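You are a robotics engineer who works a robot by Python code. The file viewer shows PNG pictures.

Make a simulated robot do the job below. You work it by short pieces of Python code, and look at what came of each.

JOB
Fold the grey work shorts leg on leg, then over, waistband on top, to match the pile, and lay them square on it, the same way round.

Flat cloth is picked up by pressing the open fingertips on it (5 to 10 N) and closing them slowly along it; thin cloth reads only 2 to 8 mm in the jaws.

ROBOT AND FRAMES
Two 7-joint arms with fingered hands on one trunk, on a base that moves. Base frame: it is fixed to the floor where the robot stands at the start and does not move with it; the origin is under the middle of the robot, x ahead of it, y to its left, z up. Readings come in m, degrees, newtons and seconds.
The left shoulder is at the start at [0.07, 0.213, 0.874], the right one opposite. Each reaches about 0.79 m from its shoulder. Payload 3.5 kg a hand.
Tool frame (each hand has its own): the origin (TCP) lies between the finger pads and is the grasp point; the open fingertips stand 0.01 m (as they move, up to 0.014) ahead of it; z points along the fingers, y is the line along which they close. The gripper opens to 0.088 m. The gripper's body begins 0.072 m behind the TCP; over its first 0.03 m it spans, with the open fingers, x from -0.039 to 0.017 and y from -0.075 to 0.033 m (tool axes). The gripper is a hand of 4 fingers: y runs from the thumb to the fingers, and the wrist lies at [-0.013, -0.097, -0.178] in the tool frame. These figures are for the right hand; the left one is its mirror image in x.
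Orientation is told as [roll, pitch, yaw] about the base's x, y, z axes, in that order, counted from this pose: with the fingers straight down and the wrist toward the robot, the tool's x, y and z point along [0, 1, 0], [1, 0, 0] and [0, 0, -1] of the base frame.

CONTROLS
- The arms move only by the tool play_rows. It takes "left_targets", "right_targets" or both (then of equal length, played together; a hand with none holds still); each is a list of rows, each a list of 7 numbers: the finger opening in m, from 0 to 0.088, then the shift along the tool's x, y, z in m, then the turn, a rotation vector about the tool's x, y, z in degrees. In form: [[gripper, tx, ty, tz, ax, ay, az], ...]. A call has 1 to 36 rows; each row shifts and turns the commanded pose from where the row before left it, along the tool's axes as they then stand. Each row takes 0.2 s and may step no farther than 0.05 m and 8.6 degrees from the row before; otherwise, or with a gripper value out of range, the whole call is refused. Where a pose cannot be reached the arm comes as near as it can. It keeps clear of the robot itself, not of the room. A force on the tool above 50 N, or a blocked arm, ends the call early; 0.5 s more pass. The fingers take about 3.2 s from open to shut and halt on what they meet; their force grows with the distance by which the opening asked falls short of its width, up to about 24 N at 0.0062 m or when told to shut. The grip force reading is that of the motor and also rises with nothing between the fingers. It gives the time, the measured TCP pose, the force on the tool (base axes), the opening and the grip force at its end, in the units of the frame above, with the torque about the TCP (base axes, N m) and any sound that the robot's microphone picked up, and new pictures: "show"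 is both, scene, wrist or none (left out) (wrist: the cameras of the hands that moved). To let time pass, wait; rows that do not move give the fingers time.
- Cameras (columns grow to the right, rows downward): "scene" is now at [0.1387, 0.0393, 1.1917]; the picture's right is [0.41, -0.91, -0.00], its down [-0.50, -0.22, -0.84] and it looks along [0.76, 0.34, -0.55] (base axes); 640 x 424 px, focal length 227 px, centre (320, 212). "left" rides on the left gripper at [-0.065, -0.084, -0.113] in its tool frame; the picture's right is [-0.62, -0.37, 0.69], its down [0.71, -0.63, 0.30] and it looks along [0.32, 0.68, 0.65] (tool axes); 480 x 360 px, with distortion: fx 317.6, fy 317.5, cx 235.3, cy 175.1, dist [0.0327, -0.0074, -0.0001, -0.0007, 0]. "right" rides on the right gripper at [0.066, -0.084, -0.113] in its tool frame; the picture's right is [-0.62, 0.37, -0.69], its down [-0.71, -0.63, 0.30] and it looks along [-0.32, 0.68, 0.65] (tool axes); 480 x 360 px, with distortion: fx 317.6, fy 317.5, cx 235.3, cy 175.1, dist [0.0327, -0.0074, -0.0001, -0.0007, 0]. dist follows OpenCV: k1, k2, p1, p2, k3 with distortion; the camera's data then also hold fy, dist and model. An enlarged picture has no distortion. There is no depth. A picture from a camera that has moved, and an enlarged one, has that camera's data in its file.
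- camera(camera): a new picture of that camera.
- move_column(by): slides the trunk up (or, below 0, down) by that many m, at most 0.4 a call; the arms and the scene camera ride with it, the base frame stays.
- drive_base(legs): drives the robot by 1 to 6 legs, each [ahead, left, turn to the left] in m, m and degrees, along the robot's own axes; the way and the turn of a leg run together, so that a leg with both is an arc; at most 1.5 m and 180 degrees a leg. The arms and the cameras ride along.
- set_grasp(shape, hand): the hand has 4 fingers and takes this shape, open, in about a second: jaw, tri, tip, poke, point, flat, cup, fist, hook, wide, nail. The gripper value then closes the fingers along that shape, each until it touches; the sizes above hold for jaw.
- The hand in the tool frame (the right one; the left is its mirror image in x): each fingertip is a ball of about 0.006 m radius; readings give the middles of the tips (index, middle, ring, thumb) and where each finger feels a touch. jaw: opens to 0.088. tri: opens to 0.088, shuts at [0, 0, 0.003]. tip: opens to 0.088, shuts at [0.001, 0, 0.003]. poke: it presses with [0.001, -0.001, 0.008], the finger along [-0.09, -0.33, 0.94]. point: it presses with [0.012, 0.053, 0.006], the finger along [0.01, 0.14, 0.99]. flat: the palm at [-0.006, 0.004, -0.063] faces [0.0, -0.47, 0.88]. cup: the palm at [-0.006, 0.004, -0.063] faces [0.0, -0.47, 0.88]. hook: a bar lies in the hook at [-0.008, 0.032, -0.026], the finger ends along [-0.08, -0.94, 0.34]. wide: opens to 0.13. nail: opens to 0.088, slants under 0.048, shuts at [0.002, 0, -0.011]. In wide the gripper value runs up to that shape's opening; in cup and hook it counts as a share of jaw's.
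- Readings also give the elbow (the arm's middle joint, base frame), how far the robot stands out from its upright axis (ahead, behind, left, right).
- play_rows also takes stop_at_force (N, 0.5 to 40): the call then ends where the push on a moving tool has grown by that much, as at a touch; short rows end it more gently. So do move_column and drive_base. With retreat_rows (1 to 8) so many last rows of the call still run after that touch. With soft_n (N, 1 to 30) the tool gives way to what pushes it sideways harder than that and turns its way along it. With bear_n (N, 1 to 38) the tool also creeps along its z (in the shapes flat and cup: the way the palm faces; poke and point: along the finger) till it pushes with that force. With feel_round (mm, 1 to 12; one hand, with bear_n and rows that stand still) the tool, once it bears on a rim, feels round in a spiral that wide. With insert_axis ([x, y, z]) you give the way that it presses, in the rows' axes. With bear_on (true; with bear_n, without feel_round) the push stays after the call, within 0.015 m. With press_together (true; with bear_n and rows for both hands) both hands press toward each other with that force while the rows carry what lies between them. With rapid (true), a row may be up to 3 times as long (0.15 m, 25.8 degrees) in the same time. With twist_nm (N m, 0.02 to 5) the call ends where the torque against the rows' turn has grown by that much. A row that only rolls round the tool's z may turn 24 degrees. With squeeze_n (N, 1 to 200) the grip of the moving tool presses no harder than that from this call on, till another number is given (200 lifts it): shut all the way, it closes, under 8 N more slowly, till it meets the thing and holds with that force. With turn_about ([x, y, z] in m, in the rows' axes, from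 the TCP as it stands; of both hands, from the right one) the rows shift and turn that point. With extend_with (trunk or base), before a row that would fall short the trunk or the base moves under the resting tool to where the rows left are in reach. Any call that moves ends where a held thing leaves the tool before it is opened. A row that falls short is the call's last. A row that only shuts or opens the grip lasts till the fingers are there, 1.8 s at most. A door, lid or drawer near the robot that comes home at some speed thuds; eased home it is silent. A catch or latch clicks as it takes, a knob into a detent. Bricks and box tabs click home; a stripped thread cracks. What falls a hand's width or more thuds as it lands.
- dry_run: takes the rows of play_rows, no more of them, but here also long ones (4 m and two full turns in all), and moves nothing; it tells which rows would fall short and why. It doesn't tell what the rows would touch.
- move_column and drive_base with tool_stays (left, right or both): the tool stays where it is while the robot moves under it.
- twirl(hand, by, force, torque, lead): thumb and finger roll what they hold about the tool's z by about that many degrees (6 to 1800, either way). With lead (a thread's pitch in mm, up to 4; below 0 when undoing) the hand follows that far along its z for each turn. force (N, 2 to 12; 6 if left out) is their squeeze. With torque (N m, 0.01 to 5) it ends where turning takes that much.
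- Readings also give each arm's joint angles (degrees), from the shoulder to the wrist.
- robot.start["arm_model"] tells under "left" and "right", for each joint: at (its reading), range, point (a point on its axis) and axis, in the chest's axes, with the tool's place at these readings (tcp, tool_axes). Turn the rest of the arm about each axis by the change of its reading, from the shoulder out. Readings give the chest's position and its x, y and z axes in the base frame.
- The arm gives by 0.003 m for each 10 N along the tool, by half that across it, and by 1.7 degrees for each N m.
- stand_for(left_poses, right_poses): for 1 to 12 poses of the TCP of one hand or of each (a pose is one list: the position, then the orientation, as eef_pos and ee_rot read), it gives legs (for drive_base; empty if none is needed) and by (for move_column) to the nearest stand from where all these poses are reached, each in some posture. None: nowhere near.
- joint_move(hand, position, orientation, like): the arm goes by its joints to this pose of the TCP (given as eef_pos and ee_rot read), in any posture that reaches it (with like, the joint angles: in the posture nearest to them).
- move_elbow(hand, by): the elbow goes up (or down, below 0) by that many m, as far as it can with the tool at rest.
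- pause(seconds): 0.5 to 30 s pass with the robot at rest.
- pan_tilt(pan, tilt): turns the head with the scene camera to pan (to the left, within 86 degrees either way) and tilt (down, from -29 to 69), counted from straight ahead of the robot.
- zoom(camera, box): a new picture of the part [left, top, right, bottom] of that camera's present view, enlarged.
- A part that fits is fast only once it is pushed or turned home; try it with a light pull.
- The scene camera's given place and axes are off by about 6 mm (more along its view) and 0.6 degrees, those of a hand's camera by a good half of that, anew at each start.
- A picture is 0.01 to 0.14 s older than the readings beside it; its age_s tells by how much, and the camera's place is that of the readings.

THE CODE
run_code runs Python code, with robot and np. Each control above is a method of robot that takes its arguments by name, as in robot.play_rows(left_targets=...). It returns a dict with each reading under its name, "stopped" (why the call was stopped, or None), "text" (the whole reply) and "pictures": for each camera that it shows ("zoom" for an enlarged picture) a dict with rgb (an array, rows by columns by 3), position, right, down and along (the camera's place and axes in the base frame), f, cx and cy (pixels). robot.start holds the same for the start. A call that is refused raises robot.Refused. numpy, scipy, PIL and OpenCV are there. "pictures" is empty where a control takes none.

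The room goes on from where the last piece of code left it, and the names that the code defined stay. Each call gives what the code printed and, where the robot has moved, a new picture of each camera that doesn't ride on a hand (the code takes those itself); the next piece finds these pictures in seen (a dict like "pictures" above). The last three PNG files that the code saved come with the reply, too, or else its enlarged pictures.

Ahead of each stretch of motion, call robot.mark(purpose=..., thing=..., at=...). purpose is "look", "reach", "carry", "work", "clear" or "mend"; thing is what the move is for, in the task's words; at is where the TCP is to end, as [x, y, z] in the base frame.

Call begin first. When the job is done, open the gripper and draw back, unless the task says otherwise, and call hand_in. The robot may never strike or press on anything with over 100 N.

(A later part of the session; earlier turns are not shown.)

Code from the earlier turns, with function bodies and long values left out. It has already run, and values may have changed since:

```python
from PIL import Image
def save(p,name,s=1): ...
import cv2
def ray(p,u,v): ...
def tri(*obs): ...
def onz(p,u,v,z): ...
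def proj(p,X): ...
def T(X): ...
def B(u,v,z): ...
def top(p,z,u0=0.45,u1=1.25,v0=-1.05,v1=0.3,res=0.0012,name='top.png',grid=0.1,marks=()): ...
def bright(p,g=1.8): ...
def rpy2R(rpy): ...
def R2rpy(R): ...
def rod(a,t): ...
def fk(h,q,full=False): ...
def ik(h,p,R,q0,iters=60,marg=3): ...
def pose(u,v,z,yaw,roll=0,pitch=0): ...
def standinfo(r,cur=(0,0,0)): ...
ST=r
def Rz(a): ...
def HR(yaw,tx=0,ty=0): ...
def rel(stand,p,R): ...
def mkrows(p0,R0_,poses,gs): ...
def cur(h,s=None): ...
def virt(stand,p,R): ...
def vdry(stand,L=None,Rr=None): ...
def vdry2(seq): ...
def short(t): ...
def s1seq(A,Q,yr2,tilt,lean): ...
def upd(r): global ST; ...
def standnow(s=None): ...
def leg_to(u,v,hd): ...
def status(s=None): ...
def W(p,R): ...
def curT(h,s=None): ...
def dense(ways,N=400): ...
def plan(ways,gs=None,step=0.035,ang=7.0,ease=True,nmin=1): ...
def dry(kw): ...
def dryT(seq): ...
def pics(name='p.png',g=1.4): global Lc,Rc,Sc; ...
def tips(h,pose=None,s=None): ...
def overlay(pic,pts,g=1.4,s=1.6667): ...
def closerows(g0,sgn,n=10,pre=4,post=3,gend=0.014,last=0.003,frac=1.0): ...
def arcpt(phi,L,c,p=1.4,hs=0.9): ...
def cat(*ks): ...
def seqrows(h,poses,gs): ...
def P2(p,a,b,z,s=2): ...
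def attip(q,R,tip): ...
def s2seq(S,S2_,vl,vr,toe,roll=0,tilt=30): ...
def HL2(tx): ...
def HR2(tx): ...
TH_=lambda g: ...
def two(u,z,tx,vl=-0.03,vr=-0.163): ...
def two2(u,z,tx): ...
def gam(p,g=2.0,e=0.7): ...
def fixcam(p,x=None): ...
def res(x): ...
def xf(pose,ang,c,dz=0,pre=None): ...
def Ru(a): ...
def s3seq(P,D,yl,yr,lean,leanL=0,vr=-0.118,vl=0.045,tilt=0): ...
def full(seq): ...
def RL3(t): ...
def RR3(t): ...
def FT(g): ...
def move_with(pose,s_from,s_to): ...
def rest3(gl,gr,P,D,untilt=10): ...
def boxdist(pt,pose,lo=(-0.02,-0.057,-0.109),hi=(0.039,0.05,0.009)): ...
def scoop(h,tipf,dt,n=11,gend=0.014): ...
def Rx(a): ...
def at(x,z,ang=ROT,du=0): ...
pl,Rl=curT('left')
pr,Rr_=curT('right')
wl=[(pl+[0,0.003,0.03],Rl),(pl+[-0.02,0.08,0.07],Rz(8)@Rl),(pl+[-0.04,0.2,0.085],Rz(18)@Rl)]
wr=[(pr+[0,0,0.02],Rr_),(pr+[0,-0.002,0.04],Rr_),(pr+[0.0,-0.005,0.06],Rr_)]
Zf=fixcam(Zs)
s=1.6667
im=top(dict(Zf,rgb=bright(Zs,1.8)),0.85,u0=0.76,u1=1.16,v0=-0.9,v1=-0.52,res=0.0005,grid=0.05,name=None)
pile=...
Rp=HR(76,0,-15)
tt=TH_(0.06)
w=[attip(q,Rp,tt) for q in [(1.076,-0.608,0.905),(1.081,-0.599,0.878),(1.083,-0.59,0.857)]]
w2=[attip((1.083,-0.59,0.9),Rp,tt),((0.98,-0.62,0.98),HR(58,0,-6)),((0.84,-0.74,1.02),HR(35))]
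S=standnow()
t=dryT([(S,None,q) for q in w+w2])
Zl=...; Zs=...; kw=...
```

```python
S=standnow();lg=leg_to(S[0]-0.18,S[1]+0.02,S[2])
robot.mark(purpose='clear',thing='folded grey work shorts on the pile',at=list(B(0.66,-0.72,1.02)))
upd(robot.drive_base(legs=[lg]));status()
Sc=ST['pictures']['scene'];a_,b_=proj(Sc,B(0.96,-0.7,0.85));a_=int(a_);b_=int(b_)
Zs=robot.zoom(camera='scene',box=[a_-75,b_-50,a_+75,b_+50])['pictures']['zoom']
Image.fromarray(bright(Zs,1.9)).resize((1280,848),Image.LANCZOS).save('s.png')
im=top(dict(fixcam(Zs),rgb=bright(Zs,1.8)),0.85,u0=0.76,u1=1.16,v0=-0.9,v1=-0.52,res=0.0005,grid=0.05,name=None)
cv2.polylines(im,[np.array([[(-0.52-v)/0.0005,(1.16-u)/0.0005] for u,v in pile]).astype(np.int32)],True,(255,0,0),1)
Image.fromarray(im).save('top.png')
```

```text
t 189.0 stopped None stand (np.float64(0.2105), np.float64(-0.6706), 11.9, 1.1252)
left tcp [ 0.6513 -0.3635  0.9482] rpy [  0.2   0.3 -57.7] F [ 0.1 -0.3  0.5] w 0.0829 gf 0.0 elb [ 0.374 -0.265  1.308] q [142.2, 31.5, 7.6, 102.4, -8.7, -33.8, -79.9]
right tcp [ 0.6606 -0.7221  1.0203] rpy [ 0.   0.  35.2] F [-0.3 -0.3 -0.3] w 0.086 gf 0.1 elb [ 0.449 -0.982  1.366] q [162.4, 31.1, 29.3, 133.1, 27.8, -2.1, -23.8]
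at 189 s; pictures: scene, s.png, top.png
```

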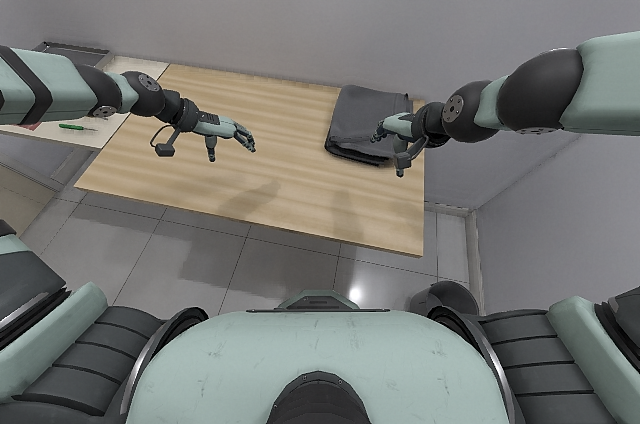

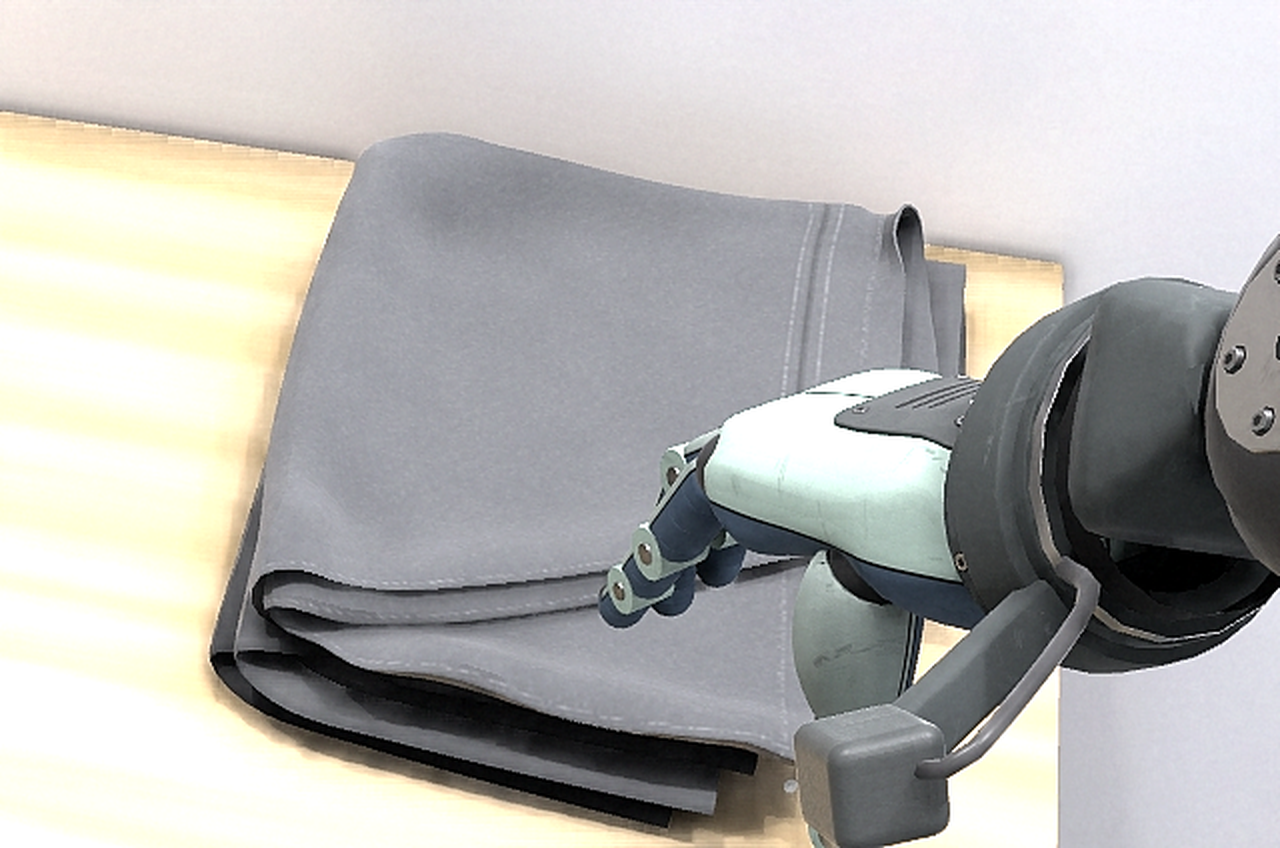

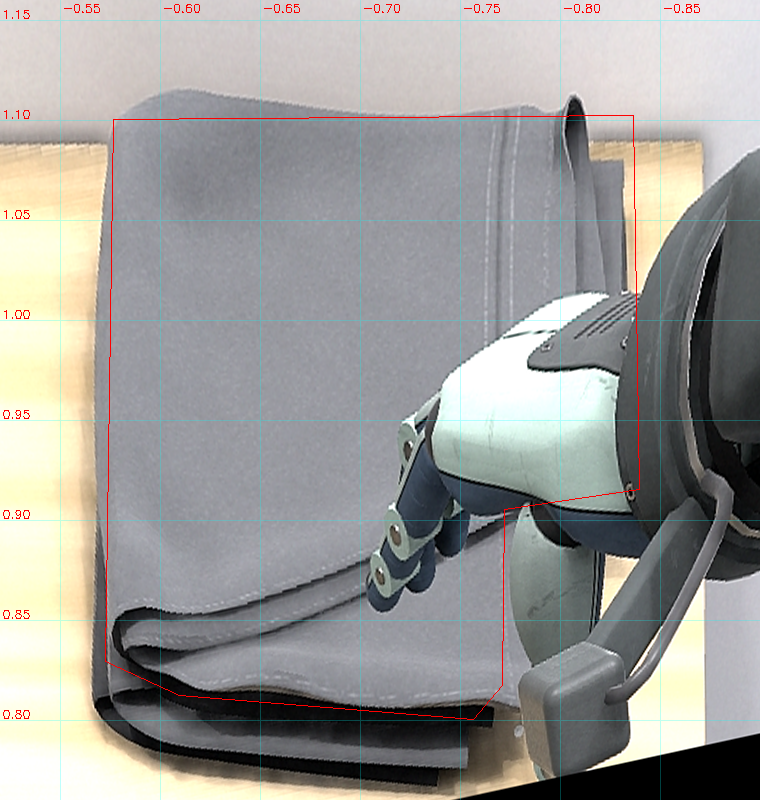

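Request:
hand_in()

```text
Handed in.
```

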